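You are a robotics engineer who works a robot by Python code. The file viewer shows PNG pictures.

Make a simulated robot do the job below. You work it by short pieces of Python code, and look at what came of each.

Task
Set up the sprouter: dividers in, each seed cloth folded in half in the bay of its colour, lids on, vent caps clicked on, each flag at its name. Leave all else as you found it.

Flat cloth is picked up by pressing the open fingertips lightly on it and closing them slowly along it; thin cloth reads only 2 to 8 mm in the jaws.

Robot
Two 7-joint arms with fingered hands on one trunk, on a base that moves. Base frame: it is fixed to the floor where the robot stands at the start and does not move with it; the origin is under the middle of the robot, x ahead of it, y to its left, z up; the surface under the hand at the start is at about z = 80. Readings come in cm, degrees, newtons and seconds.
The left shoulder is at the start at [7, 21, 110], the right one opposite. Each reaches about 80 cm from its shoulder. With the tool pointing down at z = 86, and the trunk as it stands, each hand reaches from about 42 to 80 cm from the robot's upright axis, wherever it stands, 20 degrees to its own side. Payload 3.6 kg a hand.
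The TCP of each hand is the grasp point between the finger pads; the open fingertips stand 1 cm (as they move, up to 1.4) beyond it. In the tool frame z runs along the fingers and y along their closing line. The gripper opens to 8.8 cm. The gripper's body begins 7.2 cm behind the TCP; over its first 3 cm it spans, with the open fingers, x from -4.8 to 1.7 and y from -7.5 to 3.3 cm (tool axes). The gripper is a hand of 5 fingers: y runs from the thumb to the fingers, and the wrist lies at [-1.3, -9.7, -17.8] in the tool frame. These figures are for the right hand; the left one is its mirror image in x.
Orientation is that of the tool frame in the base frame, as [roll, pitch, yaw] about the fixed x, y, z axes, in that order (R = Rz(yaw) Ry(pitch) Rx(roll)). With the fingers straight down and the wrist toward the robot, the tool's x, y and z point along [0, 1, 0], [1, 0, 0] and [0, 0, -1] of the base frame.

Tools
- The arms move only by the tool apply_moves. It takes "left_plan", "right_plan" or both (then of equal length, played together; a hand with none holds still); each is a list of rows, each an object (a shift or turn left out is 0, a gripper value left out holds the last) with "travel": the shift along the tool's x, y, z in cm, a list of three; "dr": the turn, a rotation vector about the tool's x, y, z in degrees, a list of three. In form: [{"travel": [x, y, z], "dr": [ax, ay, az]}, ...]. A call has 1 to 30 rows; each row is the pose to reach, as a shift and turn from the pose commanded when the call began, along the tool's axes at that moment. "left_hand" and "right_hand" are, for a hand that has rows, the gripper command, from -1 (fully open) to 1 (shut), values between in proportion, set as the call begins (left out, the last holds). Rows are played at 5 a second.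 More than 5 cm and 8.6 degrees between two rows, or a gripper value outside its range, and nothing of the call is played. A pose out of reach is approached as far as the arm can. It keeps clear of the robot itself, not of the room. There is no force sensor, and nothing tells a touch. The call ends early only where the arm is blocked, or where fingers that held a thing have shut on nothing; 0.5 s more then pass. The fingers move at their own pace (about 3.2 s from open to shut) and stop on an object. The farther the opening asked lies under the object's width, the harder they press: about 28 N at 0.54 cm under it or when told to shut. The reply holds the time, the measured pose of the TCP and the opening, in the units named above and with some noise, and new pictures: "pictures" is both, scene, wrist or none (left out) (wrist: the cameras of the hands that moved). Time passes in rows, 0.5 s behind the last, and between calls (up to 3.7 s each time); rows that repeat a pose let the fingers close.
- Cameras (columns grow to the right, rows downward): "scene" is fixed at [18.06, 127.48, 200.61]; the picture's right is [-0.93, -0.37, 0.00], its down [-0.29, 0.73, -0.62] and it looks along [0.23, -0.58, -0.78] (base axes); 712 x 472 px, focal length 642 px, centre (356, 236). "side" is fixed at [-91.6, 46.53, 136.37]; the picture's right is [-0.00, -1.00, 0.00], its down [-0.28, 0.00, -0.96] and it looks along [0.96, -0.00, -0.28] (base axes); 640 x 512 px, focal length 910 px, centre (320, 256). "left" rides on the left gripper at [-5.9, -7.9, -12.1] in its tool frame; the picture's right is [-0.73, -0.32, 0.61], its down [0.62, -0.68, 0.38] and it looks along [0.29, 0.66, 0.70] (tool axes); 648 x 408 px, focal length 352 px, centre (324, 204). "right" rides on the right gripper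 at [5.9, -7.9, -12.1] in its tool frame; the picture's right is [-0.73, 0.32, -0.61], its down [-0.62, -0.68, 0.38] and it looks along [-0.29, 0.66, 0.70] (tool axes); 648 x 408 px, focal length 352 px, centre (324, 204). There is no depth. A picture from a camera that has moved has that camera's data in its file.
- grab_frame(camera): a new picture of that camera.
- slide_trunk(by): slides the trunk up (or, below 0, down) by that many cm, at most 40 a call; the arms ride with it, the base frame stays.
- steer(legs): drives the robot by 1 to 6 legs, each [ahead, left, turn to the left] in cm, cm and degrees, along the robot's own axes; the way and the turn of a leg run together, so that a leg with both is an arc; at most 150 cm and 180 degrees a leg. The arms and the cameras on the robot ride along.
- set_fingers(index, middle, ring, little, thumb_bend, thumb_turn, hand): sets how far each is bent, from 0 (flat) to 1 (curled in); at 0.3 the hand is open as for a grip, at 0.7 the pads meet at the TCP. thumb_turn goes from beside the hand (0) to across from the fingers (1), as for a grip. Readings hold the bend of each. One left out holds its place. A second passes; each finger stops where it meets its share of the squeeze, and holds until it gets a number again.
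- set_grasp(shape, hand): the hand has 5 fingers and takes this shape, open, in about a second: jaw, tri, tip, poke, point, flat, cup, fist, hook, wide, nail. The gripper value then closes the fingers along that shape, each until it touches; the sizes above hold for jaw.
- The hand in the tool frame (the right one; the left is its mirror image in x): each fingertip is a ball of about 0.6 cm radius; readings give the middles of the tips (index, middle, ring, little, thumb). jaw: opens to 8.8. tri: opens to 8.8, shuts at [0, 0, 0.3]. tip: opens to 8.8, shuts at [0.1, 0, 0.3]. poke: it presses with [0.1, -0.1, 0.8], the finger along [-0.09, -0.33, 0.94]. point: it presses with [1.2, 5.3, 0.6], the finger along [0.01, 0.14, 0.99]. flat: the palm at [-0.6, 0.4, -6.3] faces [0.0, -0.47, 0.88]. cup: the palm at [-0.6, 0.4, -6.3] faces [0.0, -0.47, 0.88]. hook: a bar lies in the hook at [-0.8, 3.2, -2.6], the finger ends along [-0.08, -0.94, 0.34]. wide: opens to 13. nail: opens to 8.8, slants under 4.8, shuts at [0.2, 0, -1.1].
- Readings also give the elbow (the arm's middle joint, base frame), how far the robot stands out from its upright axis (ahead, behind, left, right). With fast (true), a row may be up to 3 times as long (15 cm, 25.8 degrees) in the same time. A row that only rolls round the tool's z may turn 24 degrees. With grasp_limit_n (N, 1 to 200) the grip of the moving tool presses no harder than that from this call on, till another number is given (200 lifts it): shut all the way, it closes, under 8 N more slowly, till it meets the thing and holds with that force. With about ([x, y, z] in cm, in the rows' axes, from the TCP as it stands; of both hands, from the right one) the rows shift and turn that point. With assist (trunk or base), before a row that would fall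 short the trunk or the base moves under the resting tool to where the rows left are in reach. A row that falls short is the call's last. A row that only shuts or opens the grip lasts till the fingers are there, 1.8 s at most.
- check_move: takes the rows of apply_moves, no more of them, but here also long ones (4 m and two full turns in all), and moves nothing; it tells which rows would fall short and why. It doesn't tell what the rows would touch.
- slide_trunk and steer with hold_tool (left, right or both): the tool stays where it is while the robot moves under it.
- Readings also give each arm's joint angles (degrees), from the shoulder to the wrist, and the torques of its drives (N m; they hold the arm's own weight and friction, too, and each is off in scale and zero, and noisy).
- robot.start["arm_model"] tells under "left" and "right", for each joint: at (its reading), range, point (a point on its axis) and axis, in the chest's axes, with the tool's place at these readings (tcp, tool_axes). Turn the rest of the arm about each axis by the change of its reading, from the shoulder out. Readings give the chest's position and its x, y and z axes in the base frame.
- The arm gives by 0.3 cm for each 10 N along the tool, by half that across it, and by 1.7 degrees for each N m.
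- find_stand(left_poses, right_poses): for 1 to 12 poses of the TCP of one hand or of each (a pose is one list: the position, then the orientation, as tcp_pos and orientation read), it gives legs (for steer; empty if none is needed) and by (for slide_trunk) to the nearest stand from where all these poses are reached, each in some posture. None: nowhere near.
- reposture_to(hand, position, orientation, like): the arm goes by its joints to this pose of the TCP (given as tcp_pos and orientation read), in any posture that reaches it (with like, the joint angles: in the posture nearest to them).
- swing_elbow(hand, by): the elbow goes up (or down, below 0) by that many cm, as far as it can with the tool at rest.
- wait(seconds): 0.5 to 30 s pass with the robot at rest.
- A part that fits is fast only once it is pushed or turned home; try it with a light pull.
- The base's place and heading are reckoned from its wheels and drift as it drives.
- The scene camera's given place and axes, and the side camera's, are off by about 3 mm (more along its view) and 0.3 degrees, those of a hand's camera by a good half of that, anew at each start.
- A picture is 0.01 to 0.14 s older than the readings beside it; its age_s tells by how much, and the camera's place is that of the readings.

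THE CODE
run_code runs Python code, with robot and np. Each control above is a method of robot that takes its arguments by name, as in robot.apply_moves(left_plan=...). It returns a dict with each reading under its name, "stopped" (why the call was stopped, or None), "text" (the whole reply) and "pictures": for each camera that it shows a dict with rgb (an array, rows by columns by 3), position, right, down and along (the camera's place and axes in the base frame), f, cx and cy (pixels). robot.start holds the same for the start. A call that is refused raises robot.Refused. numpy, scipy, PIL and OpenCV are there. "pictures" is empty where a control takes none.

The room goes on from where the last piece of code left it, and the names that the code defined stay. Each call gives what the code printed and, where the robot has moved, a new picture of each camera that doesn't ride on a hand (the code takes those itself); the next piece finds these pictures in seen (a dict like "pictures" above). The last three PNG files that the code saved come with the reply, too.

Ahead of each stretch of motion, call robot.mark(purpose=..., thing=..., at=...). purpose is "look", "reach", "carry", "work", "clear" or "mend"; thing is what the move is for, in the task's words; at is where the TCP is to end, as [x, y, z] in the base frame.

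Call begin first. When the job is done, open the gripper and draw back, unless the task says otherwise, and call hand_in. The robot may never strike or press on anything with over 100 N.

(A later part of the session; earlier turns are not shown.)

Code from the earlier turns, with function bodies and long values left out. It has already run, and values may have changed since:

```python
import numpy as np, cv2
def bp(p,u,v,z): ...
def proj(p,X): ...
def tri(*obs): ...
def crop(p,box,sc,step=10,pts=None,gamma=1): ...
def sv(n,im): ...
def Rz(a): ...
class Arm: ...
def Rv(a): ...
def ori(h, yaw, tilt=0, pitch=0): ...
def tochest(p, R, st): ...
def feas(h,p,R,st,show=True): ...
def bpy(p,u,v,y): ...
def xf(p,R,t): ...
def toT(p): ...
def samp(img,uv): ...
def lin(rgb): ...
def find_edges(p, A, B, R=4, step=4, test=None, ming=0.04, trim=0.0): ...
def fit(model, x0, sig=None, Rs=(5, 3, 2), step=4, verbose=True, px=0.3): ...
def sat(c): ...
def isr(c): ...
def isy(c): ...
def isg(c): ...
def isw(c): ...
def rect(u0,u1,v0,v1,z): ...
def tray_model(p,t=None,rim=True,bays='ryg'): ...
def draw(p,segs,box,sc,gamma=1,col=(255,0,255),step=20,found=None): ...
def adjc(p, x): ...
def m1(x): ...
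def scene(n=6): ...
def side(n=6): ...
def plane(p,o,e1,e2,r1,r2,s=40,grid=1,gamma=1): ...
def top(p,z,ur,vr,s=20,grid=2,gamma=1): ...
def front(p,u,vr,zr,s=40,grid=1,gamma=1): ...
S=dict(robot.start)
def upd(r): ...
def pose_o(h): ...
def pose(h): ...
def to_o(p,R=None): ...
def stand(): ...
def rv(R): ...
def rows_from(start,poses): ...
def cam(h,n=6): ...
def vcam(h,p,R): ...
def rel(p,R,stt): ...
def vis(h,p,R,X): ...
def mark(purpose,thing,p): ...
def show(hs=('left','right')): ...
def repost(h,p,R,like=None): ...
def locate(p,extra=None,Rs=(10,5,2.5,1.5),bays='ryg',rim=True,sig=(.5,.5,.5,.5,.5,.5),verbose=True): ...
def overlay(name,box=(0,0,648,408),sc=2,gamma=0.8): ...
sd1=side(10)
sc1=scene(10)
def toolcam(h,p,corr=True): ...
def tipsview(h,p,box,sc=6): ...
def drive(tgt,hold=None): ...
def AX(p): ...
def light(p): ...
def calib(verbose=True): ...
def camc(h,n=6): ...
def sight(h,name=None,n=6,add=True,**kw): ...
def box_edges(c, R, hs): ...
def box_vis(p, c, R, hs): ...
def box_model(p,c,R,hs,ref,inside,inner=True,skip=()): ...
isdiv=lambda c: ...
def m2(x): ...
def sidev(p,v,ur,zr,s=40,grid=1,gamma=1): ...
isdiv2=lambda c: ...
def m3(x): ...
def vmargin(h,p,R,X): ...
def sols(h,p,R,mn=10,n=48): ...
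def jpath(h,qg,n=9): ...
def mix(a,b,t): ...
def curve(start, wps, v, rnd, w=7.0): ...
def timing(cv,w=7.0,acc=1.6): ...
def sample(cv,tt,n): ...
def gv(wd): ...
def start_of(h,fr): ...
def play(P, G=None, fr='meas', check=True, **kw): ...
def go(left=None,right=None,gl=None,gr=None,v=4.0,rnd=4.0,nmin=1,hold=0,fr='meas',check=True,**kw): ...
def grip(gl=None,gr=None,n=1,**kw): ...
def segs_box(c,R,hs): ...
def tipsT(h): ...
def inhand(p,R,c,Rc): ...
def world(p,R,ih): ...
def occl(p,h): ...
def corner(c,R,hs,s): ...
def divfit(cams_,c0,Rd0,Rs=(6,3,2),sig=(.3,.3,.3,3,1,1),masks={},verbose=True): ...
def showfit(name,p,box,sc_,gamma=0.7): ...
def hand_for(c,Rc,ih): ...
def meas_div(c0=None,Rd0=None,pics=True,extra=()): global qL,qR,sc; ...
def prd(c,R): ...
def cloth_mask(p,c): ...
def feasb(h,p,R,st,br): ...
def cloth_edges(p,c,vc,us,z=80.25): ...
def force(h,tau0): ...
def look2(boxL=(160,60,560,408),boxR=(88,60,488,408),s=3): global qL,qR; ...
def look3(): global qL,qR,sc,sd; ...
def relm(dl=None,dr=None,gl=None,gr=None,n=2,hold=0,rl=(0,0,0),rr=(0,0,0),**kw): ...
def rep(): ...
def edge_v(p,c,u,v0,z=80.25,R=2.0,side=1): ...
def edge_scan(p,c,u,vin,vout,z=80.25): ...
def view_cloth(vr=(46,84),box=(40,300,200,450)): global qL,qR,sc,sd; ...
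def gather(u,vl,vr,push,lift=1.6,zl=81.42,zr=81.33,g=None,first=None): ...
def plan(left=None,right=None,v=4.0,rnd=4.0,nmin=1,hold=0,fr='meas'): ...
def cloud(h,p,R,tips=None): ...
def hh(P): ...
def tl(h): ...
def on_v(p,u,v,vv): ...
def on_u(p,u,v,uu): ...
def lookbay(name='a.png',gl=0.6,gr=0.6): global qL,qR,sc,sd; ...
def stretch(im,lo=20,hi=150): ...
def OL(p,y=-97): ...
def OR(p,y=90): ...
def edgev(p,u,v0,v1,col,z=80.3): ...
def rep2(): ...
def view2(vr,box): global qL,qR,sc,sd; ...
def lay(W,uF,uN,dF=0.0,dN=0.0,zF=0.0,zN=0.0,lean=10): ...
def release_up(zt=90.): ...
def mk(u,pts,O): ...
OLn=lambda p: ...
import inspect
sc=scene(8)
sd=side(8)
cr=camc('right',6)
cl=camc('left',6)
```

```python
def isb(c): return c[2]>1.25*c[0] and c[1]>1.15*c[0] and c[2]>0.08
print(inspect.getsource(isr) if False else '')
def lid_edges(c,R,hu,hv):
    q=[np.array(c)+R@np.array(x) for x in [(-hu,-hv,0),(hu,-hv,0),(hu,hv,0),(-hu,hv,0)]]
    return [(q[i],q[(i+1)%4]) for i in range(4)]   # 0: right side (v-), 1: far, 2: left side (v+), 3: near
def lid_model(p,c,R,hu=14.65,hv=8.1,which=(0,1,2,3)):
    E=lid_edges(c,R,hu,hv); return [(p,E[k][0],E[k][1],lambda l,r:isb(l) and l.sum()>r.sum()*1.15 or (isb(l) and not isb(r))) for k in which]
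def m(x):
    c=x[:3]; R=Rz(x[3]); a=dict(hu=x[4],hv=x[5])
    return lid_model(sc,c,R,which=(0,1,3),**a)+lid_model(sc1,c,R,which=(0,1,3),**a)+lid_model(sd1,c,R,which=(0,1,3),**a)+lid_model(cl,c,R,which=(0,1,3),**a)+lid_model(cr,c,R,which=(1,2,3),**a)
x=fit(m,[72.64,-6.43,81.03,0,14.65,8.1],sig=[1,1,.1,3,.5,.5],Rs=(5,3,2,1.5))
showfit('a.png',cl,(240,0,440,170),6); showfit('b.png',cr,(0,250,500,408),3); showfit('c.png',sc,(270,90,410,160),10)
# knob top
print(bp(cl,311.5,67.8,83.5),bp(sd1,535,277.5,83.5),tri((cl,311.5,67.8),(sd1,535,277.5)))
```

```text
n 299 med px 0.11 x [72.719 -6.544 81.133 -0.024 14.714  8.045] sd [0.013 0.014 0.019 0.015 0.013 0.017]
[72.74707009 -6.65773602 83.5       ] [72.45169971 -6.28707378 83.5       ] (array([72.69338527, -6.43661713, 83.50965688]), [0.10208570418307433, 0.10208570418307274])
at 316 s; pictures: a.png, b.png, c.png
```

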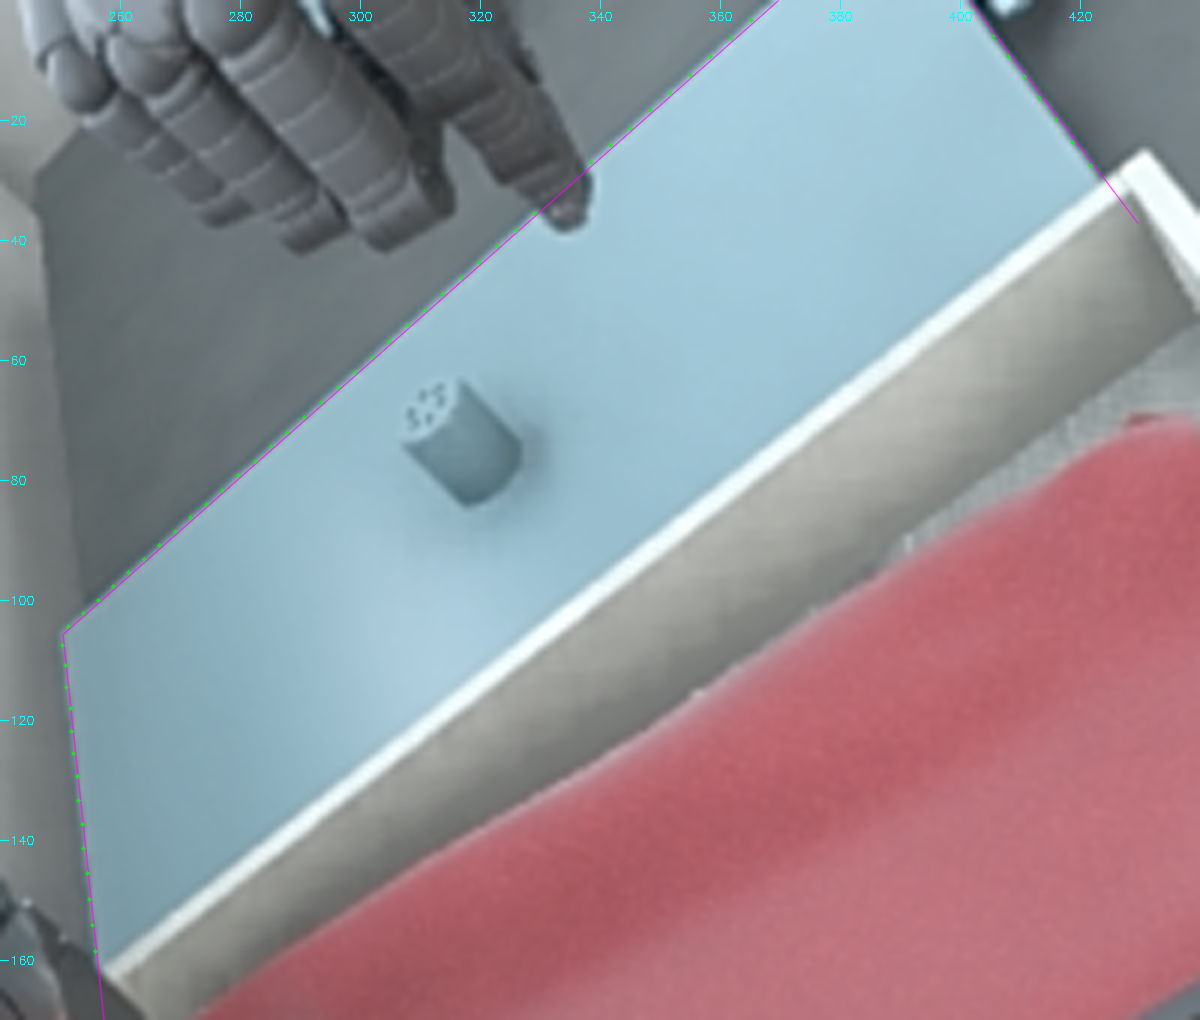

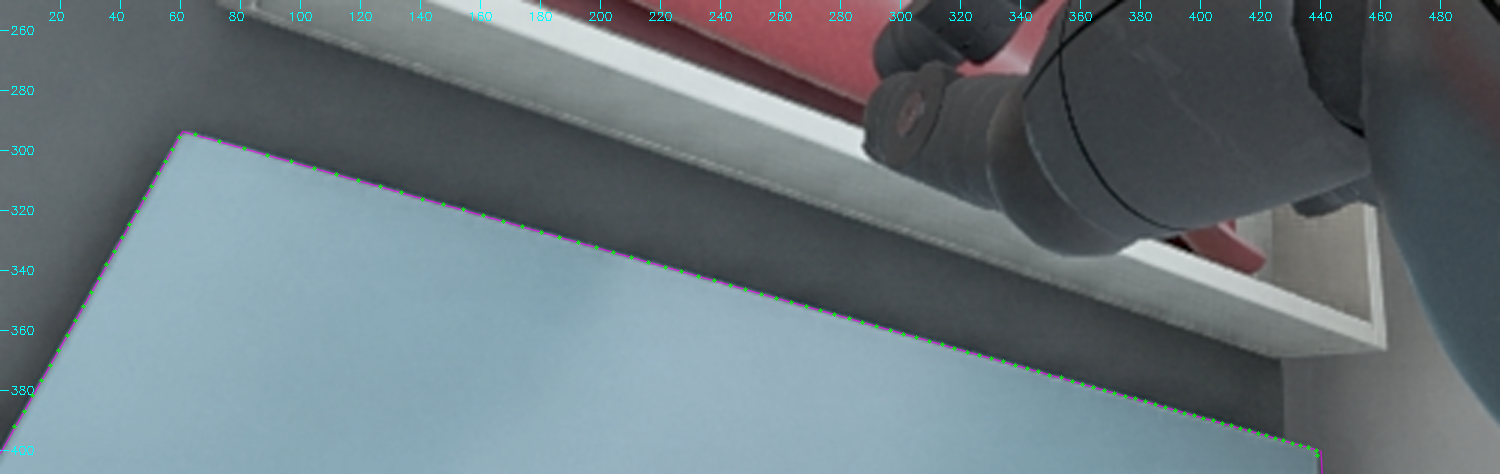

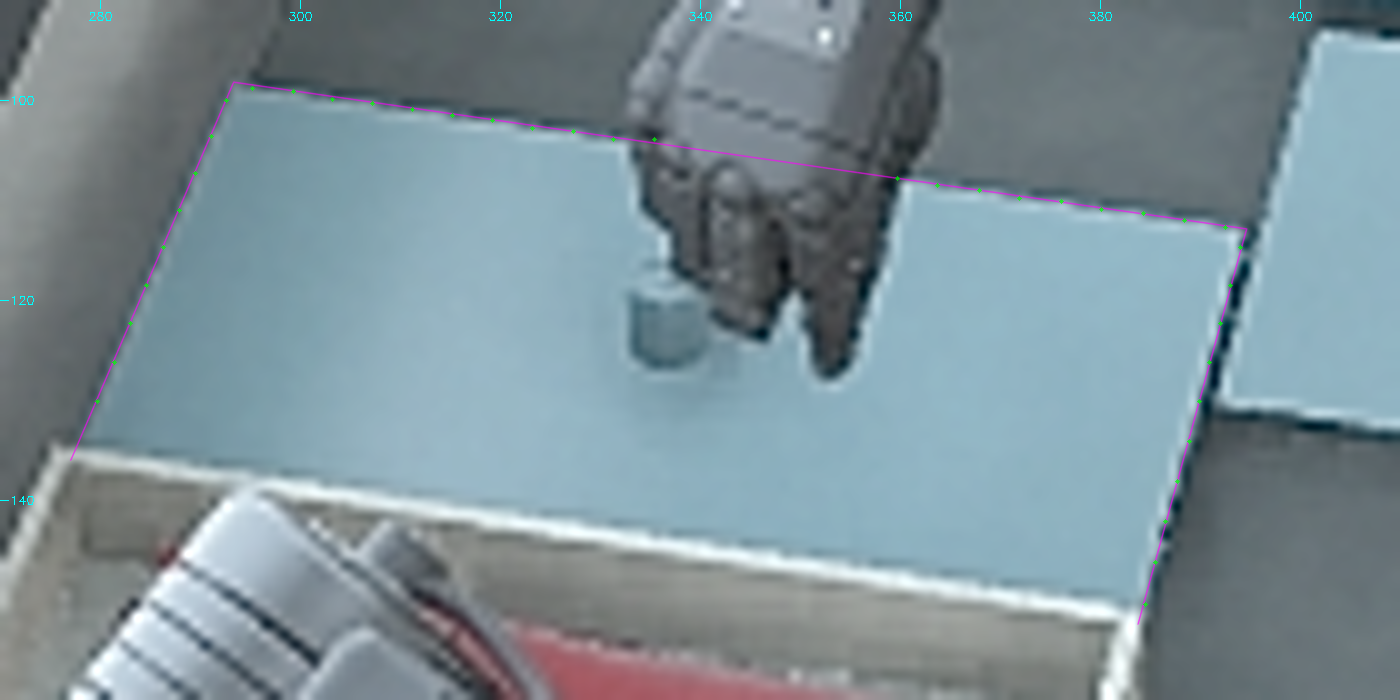

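```python
LID=dict(hu=14.71,hv=8.05)
K1=np.array([72.71,-6.52,82.65]); RR=ori('right',75)
pk=K1+0.15*RR[:,0]
mark('reach','lid',pk)
upd(robot.set_grasp(shape='tri',hand='right'))
go(right=[(pk+[0,0,4.5],RR),(pk,RR,2.0)],gr=gv(4.0),v=3.5,rnd=3,grasp_limit_n=10)
show(('right',)); print(np.round(tipsT('right'),2))
cr=camc('right',4); cl=camc('left',4)
sv('a.png',crop(cr,(200,150,450,408),4,20,pts=[(72.71,-6.52,83.5),(72.71,-6.52,81.1)])); sv('b.png',crop(cl,(240,0,440,170),6,20))
```

```text
t 318.8 stopped None stand [ 21.79   9.55  -0.9  120.69]
right [72.56 -6.59 82.68] y [0.264 0.965 0.005] z [ 0.004  0.004 -1.   ] w 3.89 q [71.1, 47.0, -99.5, 87.6, 107.8, -37.3, -51.0] elb [ 50. -32. 113.]
[[72.6  -3.91 82.41]
 [74.07 -4.25 82.46]
 [74.4  -7.7  87.33]
 [75.36 -8.12 87.92]
 [71.82 -9.18 82.4 ]]
at 320 s; pictures: scene, side, a.png, b.png
```

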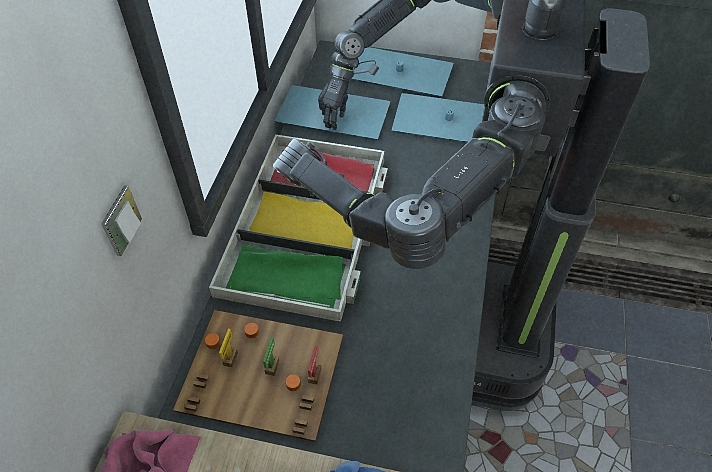

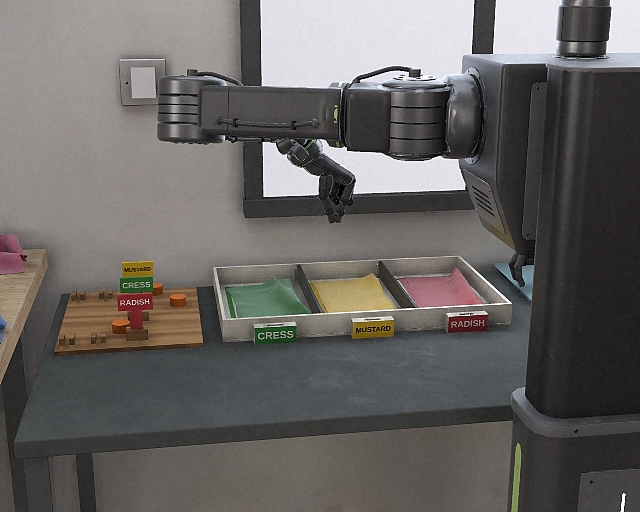

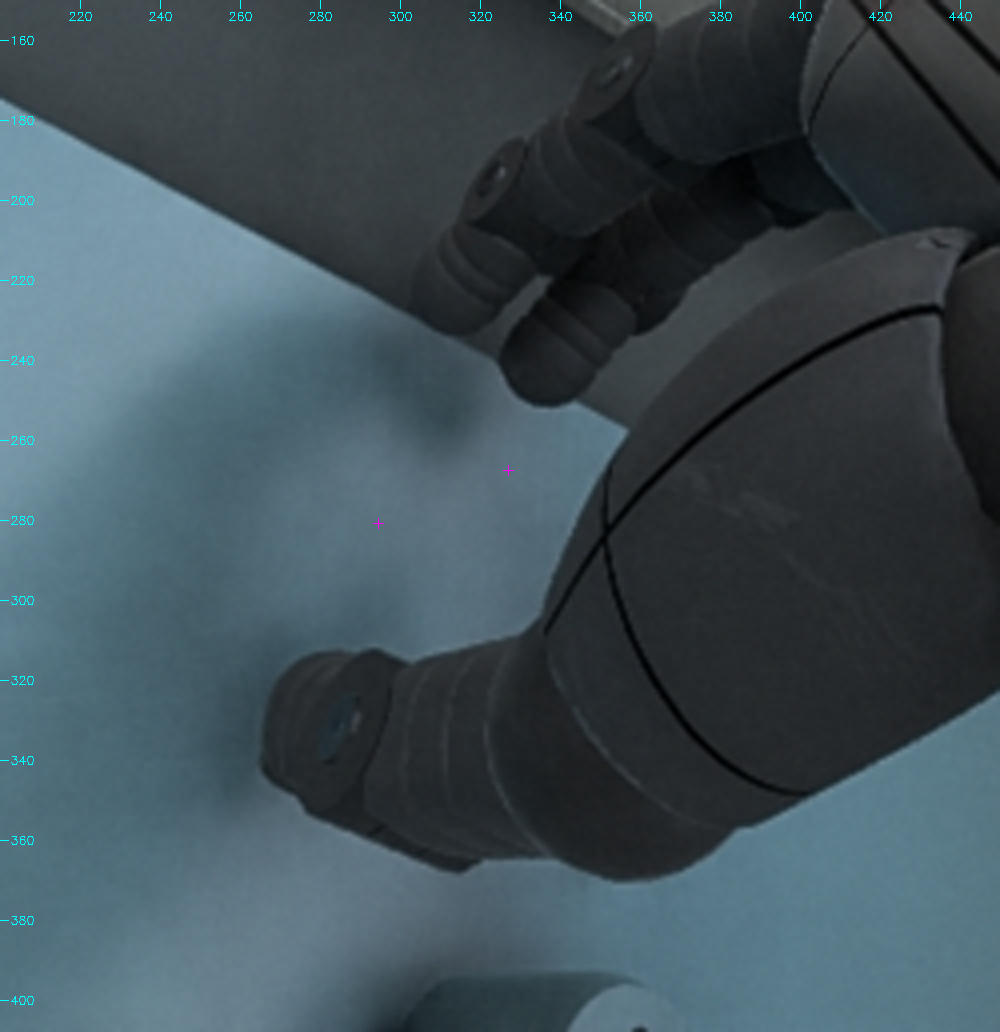

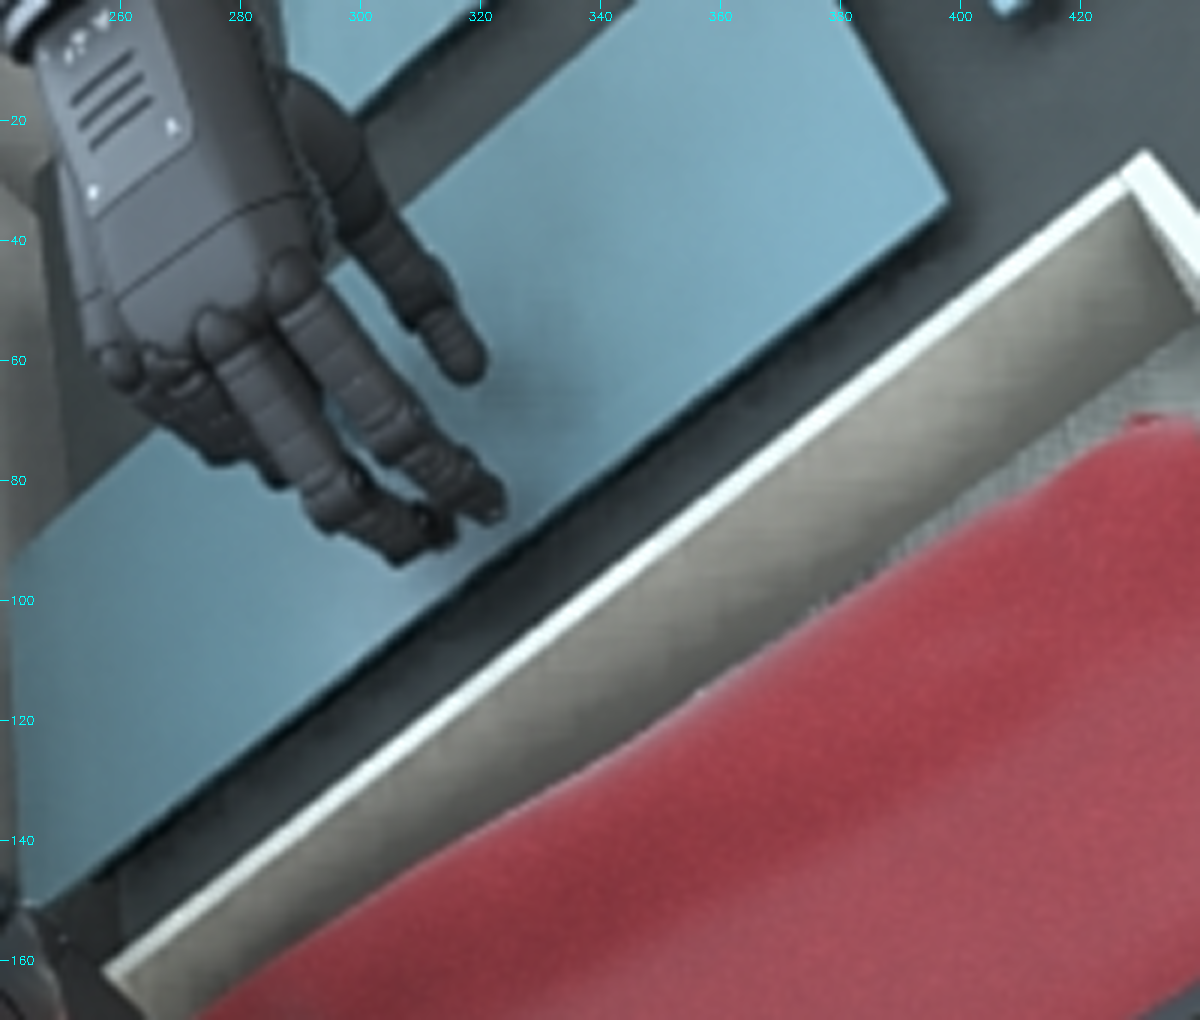

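```python
st0=(np.array([65.97,2.97,90.95]),RR)
cv=curve(st0,[(pk+[0,0,4.5],RR),(pk,RR,2.0)],3.5,3); tt=timing(cv); n=int(np.ceil(tt[-1]))
for p_,R_ in sample(cv,tt,n): print(np.round(p_,2))
print(S['text'])
sc=scene(8)
sv('a.png',crop(sc,(260,30,500,170),6,20)); sv('b.png',crop(cr,(0,0,648,408),2,50)); sv('c.png',crop(cl,(0,0,648,408),2,50))
```

```text
[66.73  1.88 90.51]
[68.2  -0.22 89.67]
[69.93 -2.71 88.67]
[71.65 -5.17 87.64]
[72.51 -6.41 85.73]
[72.57 -6.48 83.86]
[72.57 -6.48 82.65]
clock: 318.8
left_tcp_pos: [62.16, 44.29, 97.84]
left_orientation: [179.7, -0.3, 20.1]
left_grip_width: 0.0
left_shape: tip
left_bend: [0.7, 0.95, 0.97, 0.98, 0.69, 1.0]
left_fingertips: [[-0.2, 0.12, 0.28], [0.72, -0.33, -4.25], [2.07, -0.63, -4.95], [2.95, -0.8, -5.43], [0.13, -0.82, 0.23]]
left_joint angles: [91.2, 69.7, -100.3, 106.3, -62.6, 55.4, 125.8]
left_joint torques: [9.5, -0.45, 5.91, 0.0, 0.35, -0.25, -0.03]
left_elbow: [32.7, 64.4, 120.3]
right_tcp_pos: [73.49, 6.19, 82.58]
right_orientation: [179.7, 0.2, 174.8]
right_grip_width: 3.89
right_shape: tri
right_bend: [0.52, 0.52, 0.95, 0.96, 0.52, 1.0]
right_fingertips: [[0.67, 2.6, 0.28], [-0.84, 2.66, 0.24], [-2.08, -0.56, -4.64], [-3.12, -0.7, -5.23], [0.03, -2.69, 0.27]]
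right_joint angles: [71.1, 47.0, -99.5, 87.6, 107.8, -37.3, -51.0]
right_joint torques: [11.38, 1.88, 5.37, 0.36, 0.28, 0.33, 0.0]
right_elbow: [55.6, -23.3, 112.7]
right joints allow a turn about the tool's z of: [10.0, -80.0]
trunk travel left (down, up): [-74.1, 19.9]
robot x, y, heading: [20.7, 13.17, 9.2]
stands out: [57.0, 27.0, 56.0, 48.0]
chest position: [20.91, 13.05, 120.57]
chest axes: [[0.9868, 0.1621, -0.0028], [-0.1621, 0.9868, -0.0003], [0.0027, 0.0008, 1.0]]
at 322 s; pictures: a.png, b.png, c.png
```

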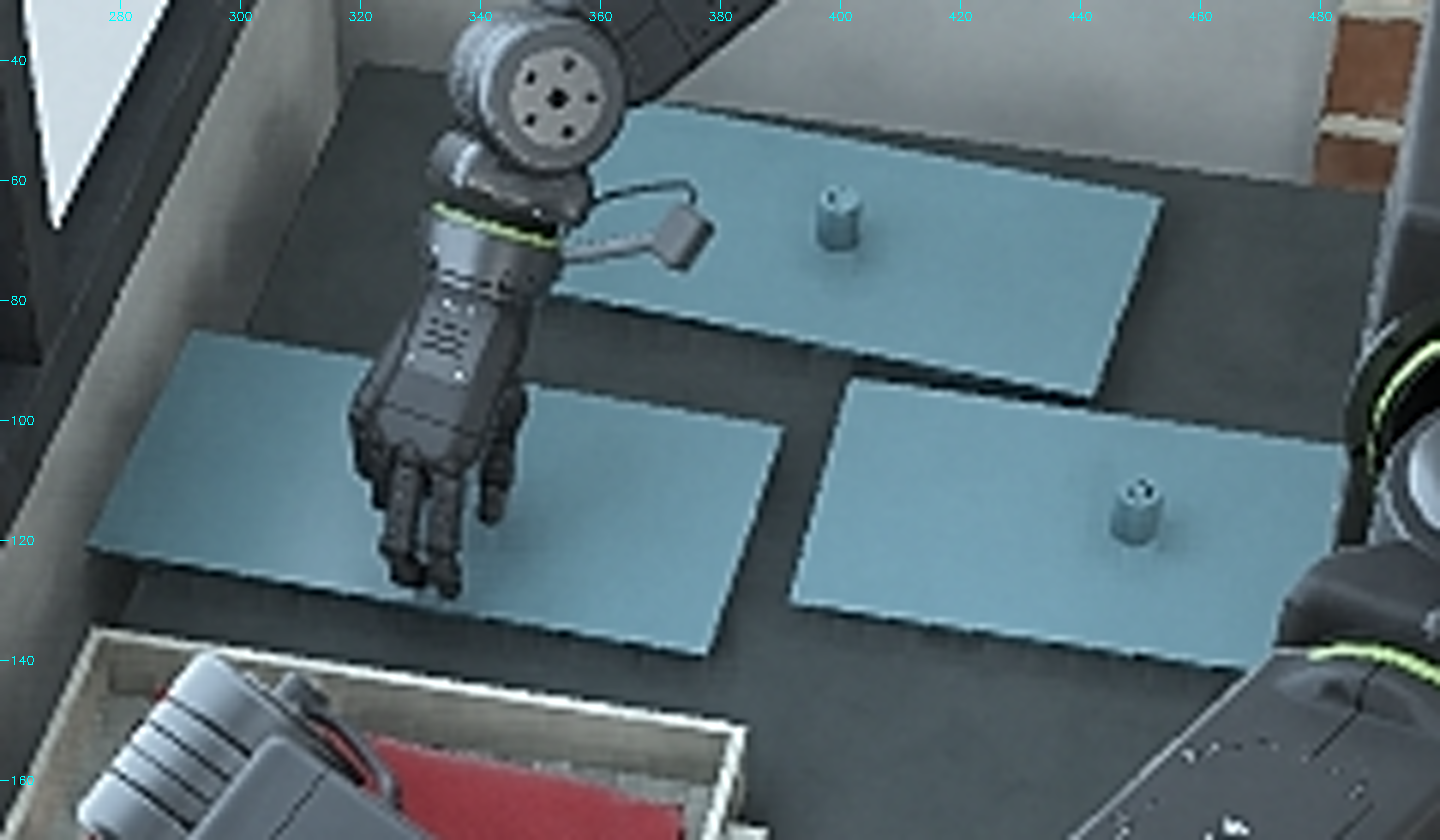

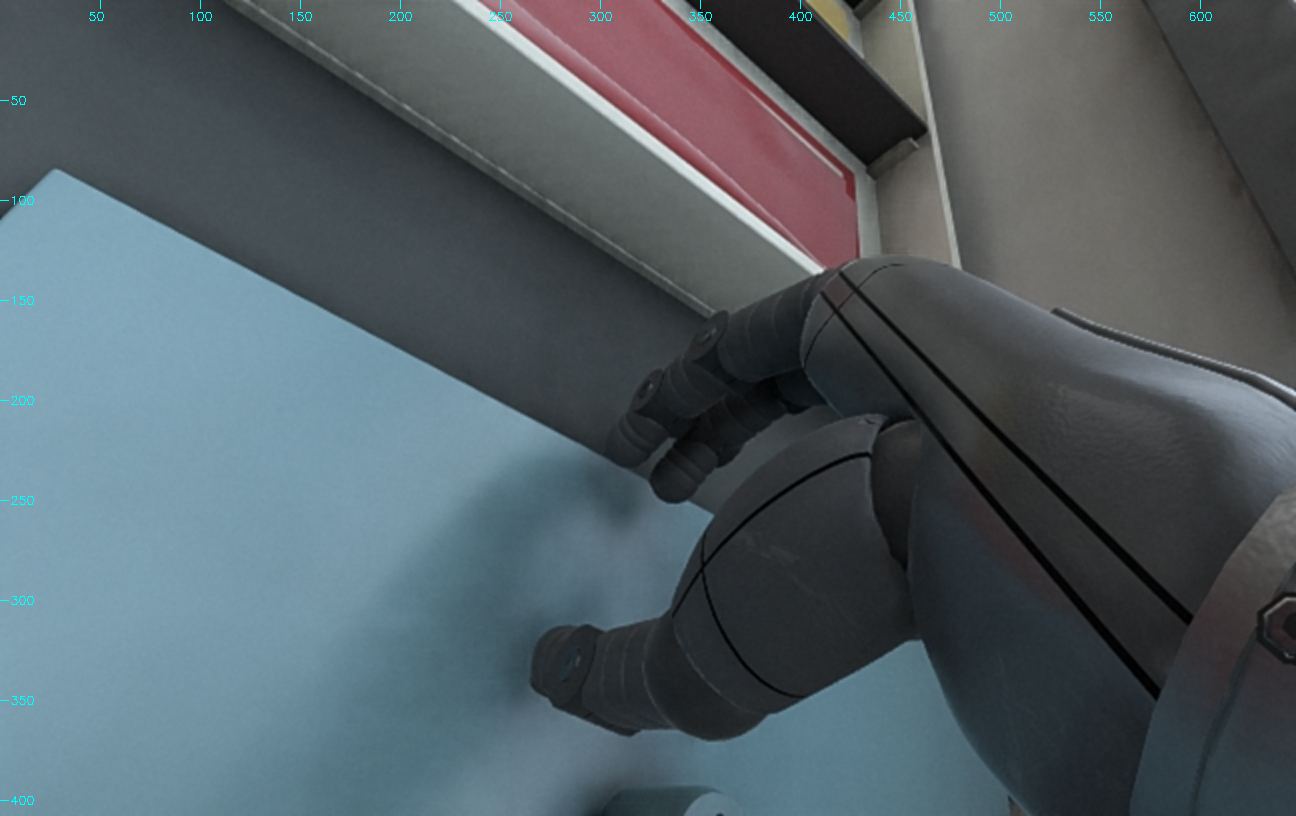

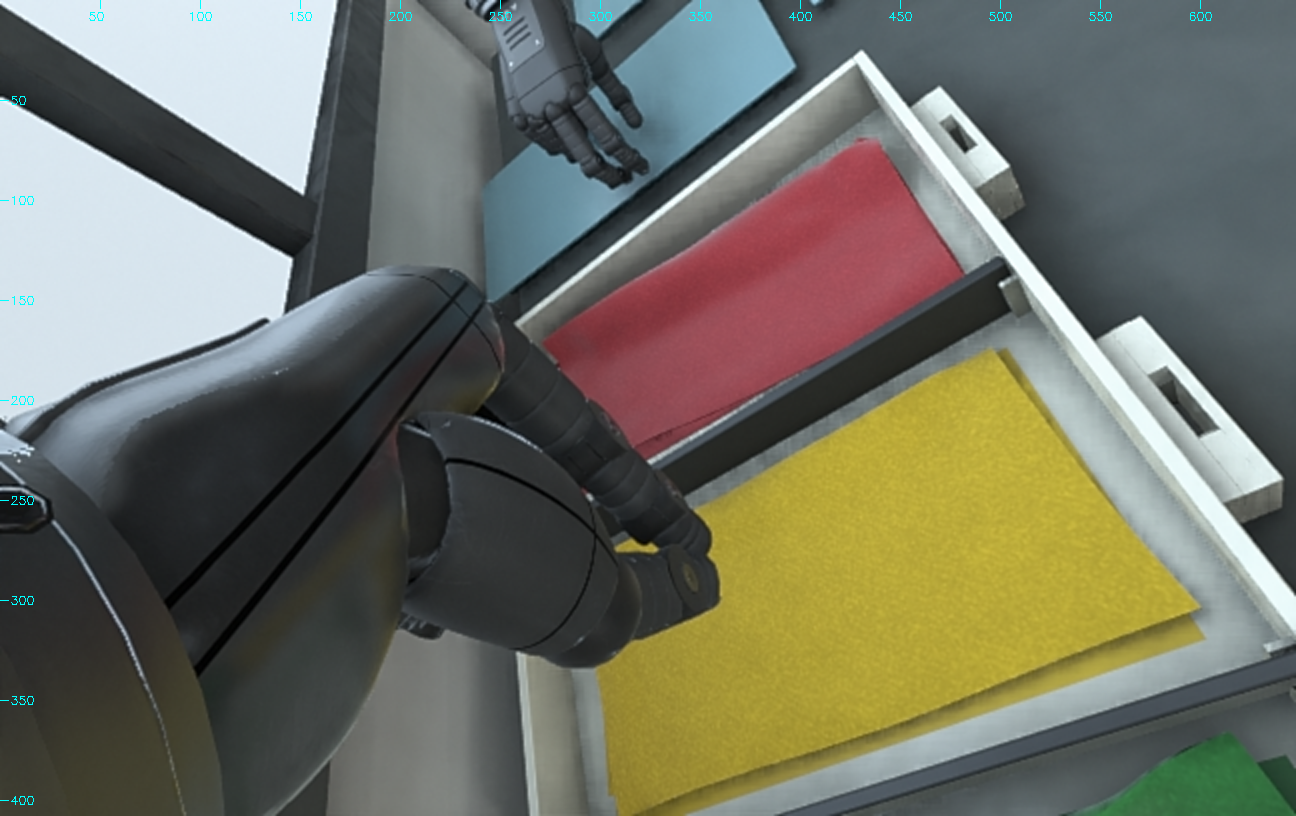

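```python
sd=side(8)
def m(x):
    c=x[:3]; R=Rv([x[4],x[5],0])@Rz(x[3]); a=LID
    return lid_model(sc,c,R,which=(0,1,2,3),**a)+lid_model(sd,c,R,which=(1,2),**a)+lid_model(cl,c,R,which=(0,1,2,3),**a)+lid_model(cr,c,R,which=(2,3),**a)
print(bp(sc,275,121,81.1),bp(sc,378,139,81.1),bp(sc,390.5,101.3,81.1),bp(sc,292.5,85,81.1))
c0=np.mean([bp(sc,275,121,81.1),bp(sc,378,139,81.1),bp(sc,390.5,101.3,81.1),bp(sc,292.5,85,81.1)],0)
x=fit(m,[*c0,0,0,0],sig=[1,1,.5,3,2,2],Rs=(8,5,3,2,1.5))
showfit('a.png',cl,(220,0,440,170),6); showfit('b.png',sd,(460,220,560,320),10); showfit('c.png',sc,(260,70,410,160),9)
print(bp(cr,360,407,83.5))
```

```text
[89.75977079 -4.22605197 81.1       ] [60.51338932 -3.25055499 81.1       ] [ 60.05098763 -19.24523352  81.1       ] [ 89.31042062 -20.2794851   81.1       ]
n 216 med px 0.11 x [ 75.06  -11.848  81.074  -1.968  -0.578   0.031] sd [0.007 0.006 0.007 0.034 0.055 0.038]
[ 74.93740141 -11.20080109  83.5       ]
at 322 s; pictures: a.png, b.png, c.png
```

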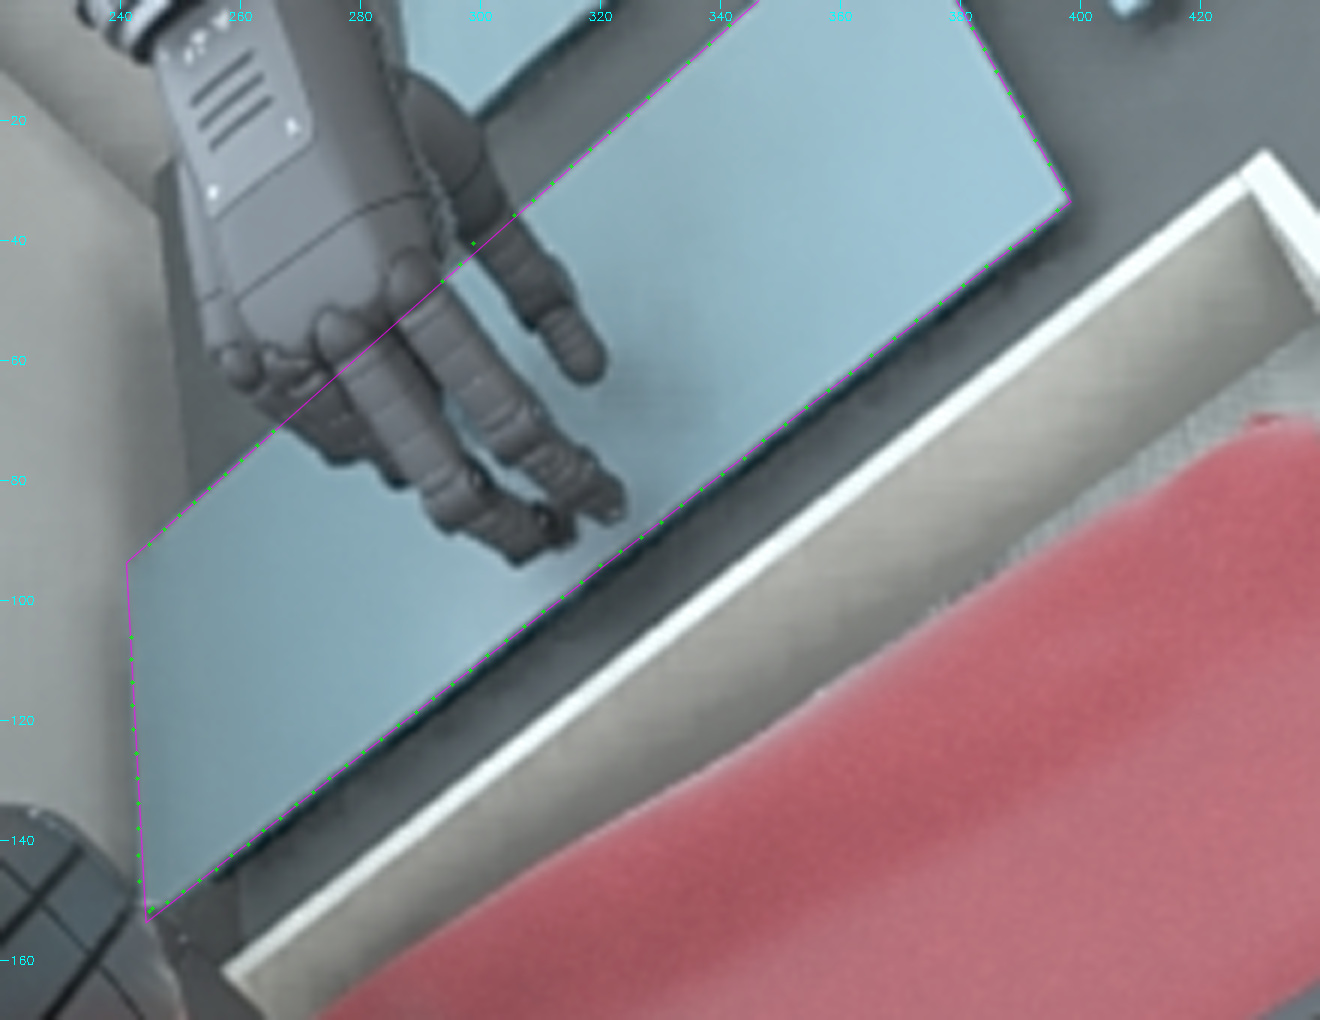

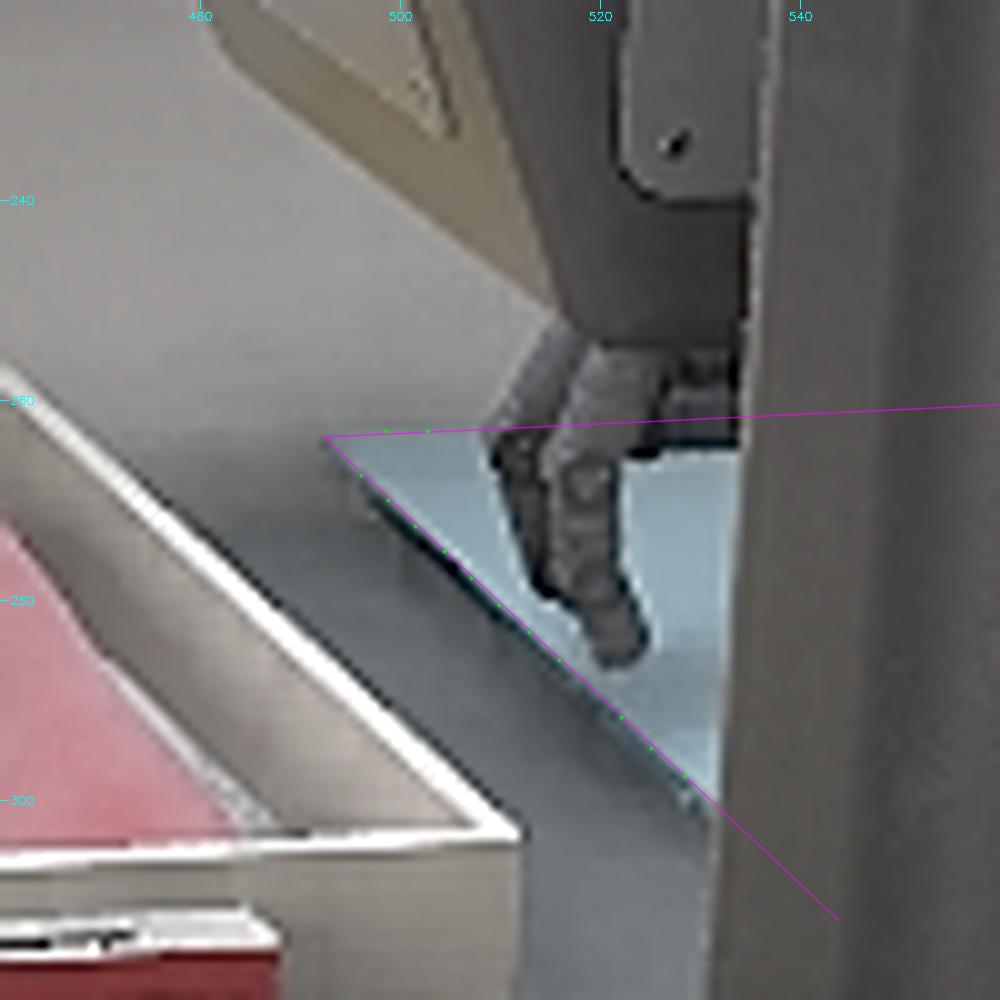

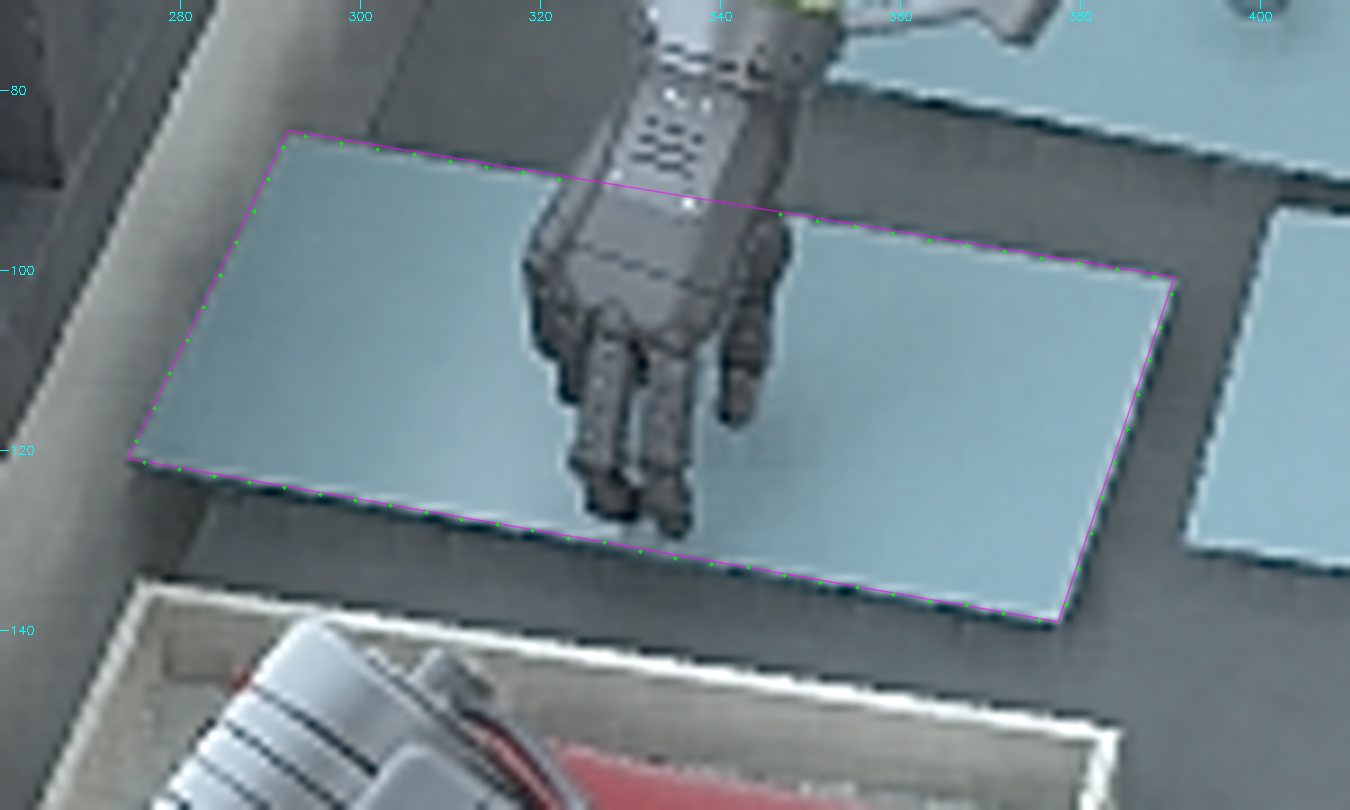

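```python
K1=np.array([75.05,-11.83,82.65]); RR=ori('right',80)
pk=K1+0.15*RR[:,0]
feasb('right',pk,RR,stand(),-1)
p0,R_=pose('right')
mark('mend','lid',pk)
go(right=[(p0+[0,0,3.6],R_,2.0),(pk+[0,0,3.6],RR,2.5),(pk,RR,1.3)],v=2.5,rnd=1.8)
show(('right',)); print(np.round(tipsT('right'),2))
cr=camc('right',4); cl=camc('left',4)
sv('a.png',crop(cr,(200,150,450,408),4,20,pts=[(75.05,-11.83,83.5),(75.05,-11.83,81.1)])); sv('b.png',crop(cl,(220,0,440,170),6,20))
```

```text
right [ 74.90227884 -11.80395277  82.65      ] D 51.4 m 36 n 11 [  75.   45. -104.   74.  127.  -45.  -75.] [ 51. -32. 114.]
t 324.3 stopped None stand [ 21.79   9.55  -0.9  120.65]
right [ 74.9  -11.82  82.66] y [0.172 0.985 0.   ] z [-0.004  0.001 -1.   ] w 3.92 q [68.5, 46.8, -93.3, 75.0, 118.1, -49.0, -71.0] elb [ 50. -32. 112.]
[[ 74.69  -9.14  82.38]
 [ 76.18  -9.34  82.42]
 [ 76.87 -12.73  87.29]
 [ 77.87 -13.05  87.88]
 [ 74.41 -14.46  82.39]]
at 324 s; pictures: scene, side, a.png, b.png
```

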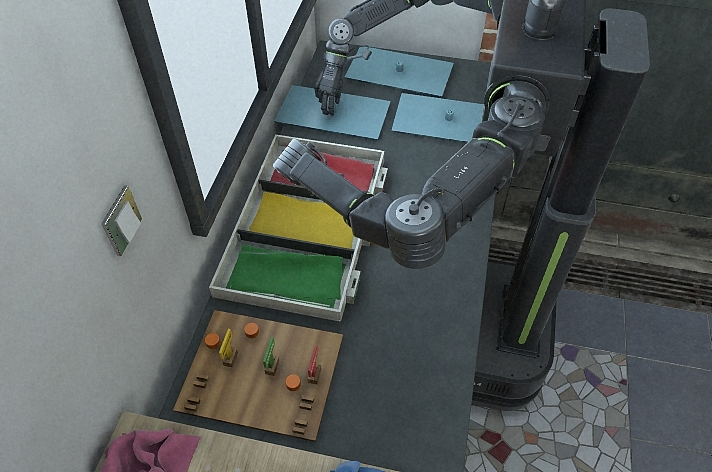

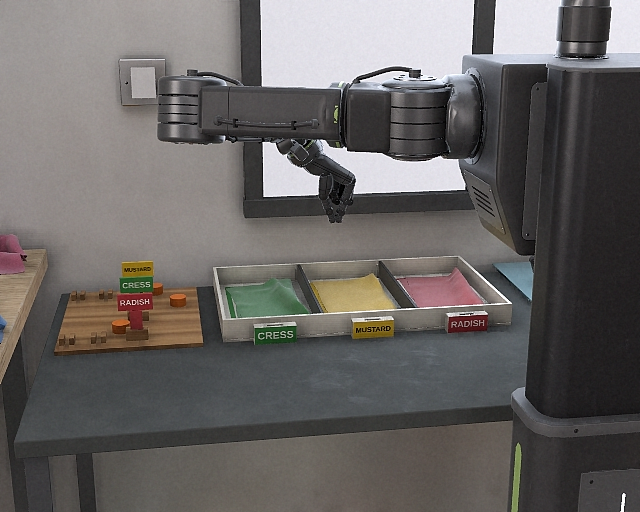

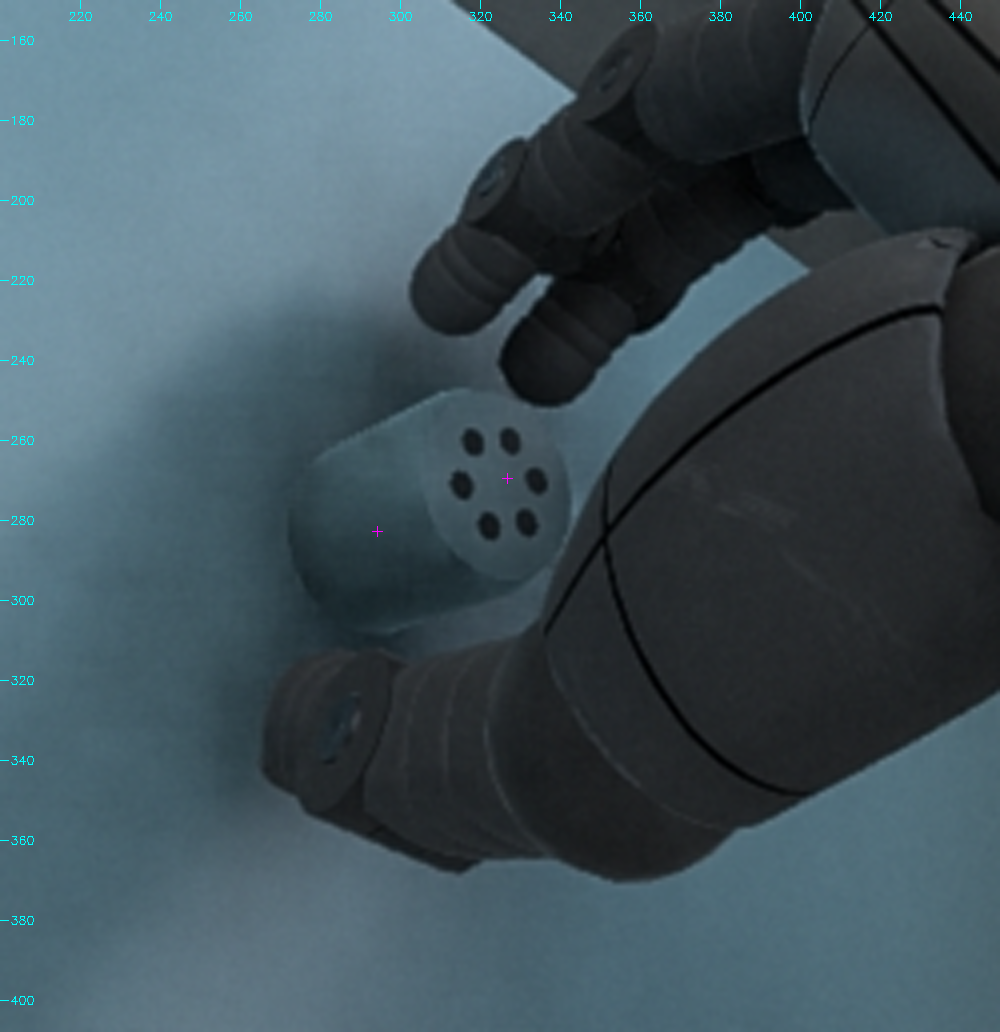

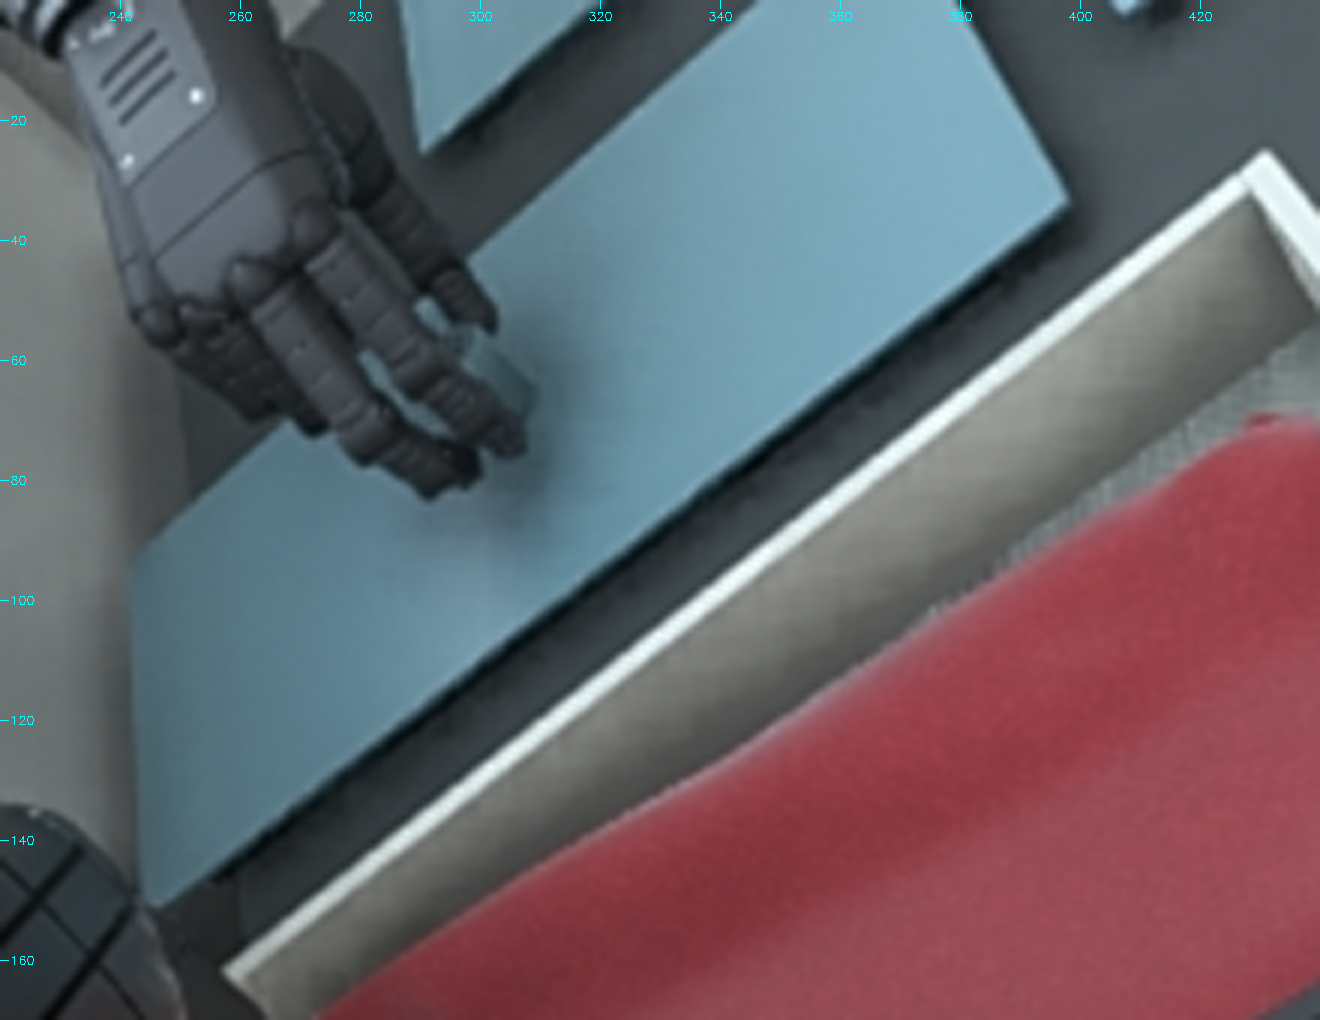

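```python
print(bp(cr,324.7,270.8,83.5))
mark('reach','lid',pose('right')[0])
grip(gr=1,n=3,grasp_limit_n=12)
show(('right',)); print(S['right_fingertips'])
cr=camc('right',4); cl=camc('left',4); sc=scene(6)
def m(x):
    c=x[:3]; R=Rv([x[4],x[5],0])@Rz(x[3]); a=LID
    return lid_model(sc,c,R,which=(0,1,2,3),**a)+lid_model(cl,c,R,which=(0,1,2,3),**a)+lid_model(cr,c,R,which=(2,3),**a)
x=fit(m,[75.06,-11.85,81.08,-2,0,0],sig=[1,1,.5,3,2,2],Rs=(8,5,3,2,1.5))
sv('a.png',crop(cr,(0,0,648,408),2,50))
```

```text
[ 74.96259483 -11.92854265  83.5       ]
t 326.5 stopped None stand [ 21.79   9.55  -0.9  120.65]
right [ 74.9  -11.84  82.64] y [0.174 0.985 0.   ] z [-0.004  0.001 -1.   ] w 1.19 q [68.4, 46.8, -93.4, 75.0, 118.0, -48.9, -70.9] elb [ 50. -32. 112.]
[[0.73, 1.13, 0.32], [-0.71, 1.37, 0.34], [-2.09, -0.62, -5.15], [-2.97, -0.7, -5.6], [-0.03, -1.49, 0.41]]
n 204 med px 0.16 x [ 75.106 -11.841  81.054  -2.003  -0.57    0.007] sd [0.011 0.007 0.007 0.049 0.057 0.039]
at 327 s; pictures: scene, side, a.png
```

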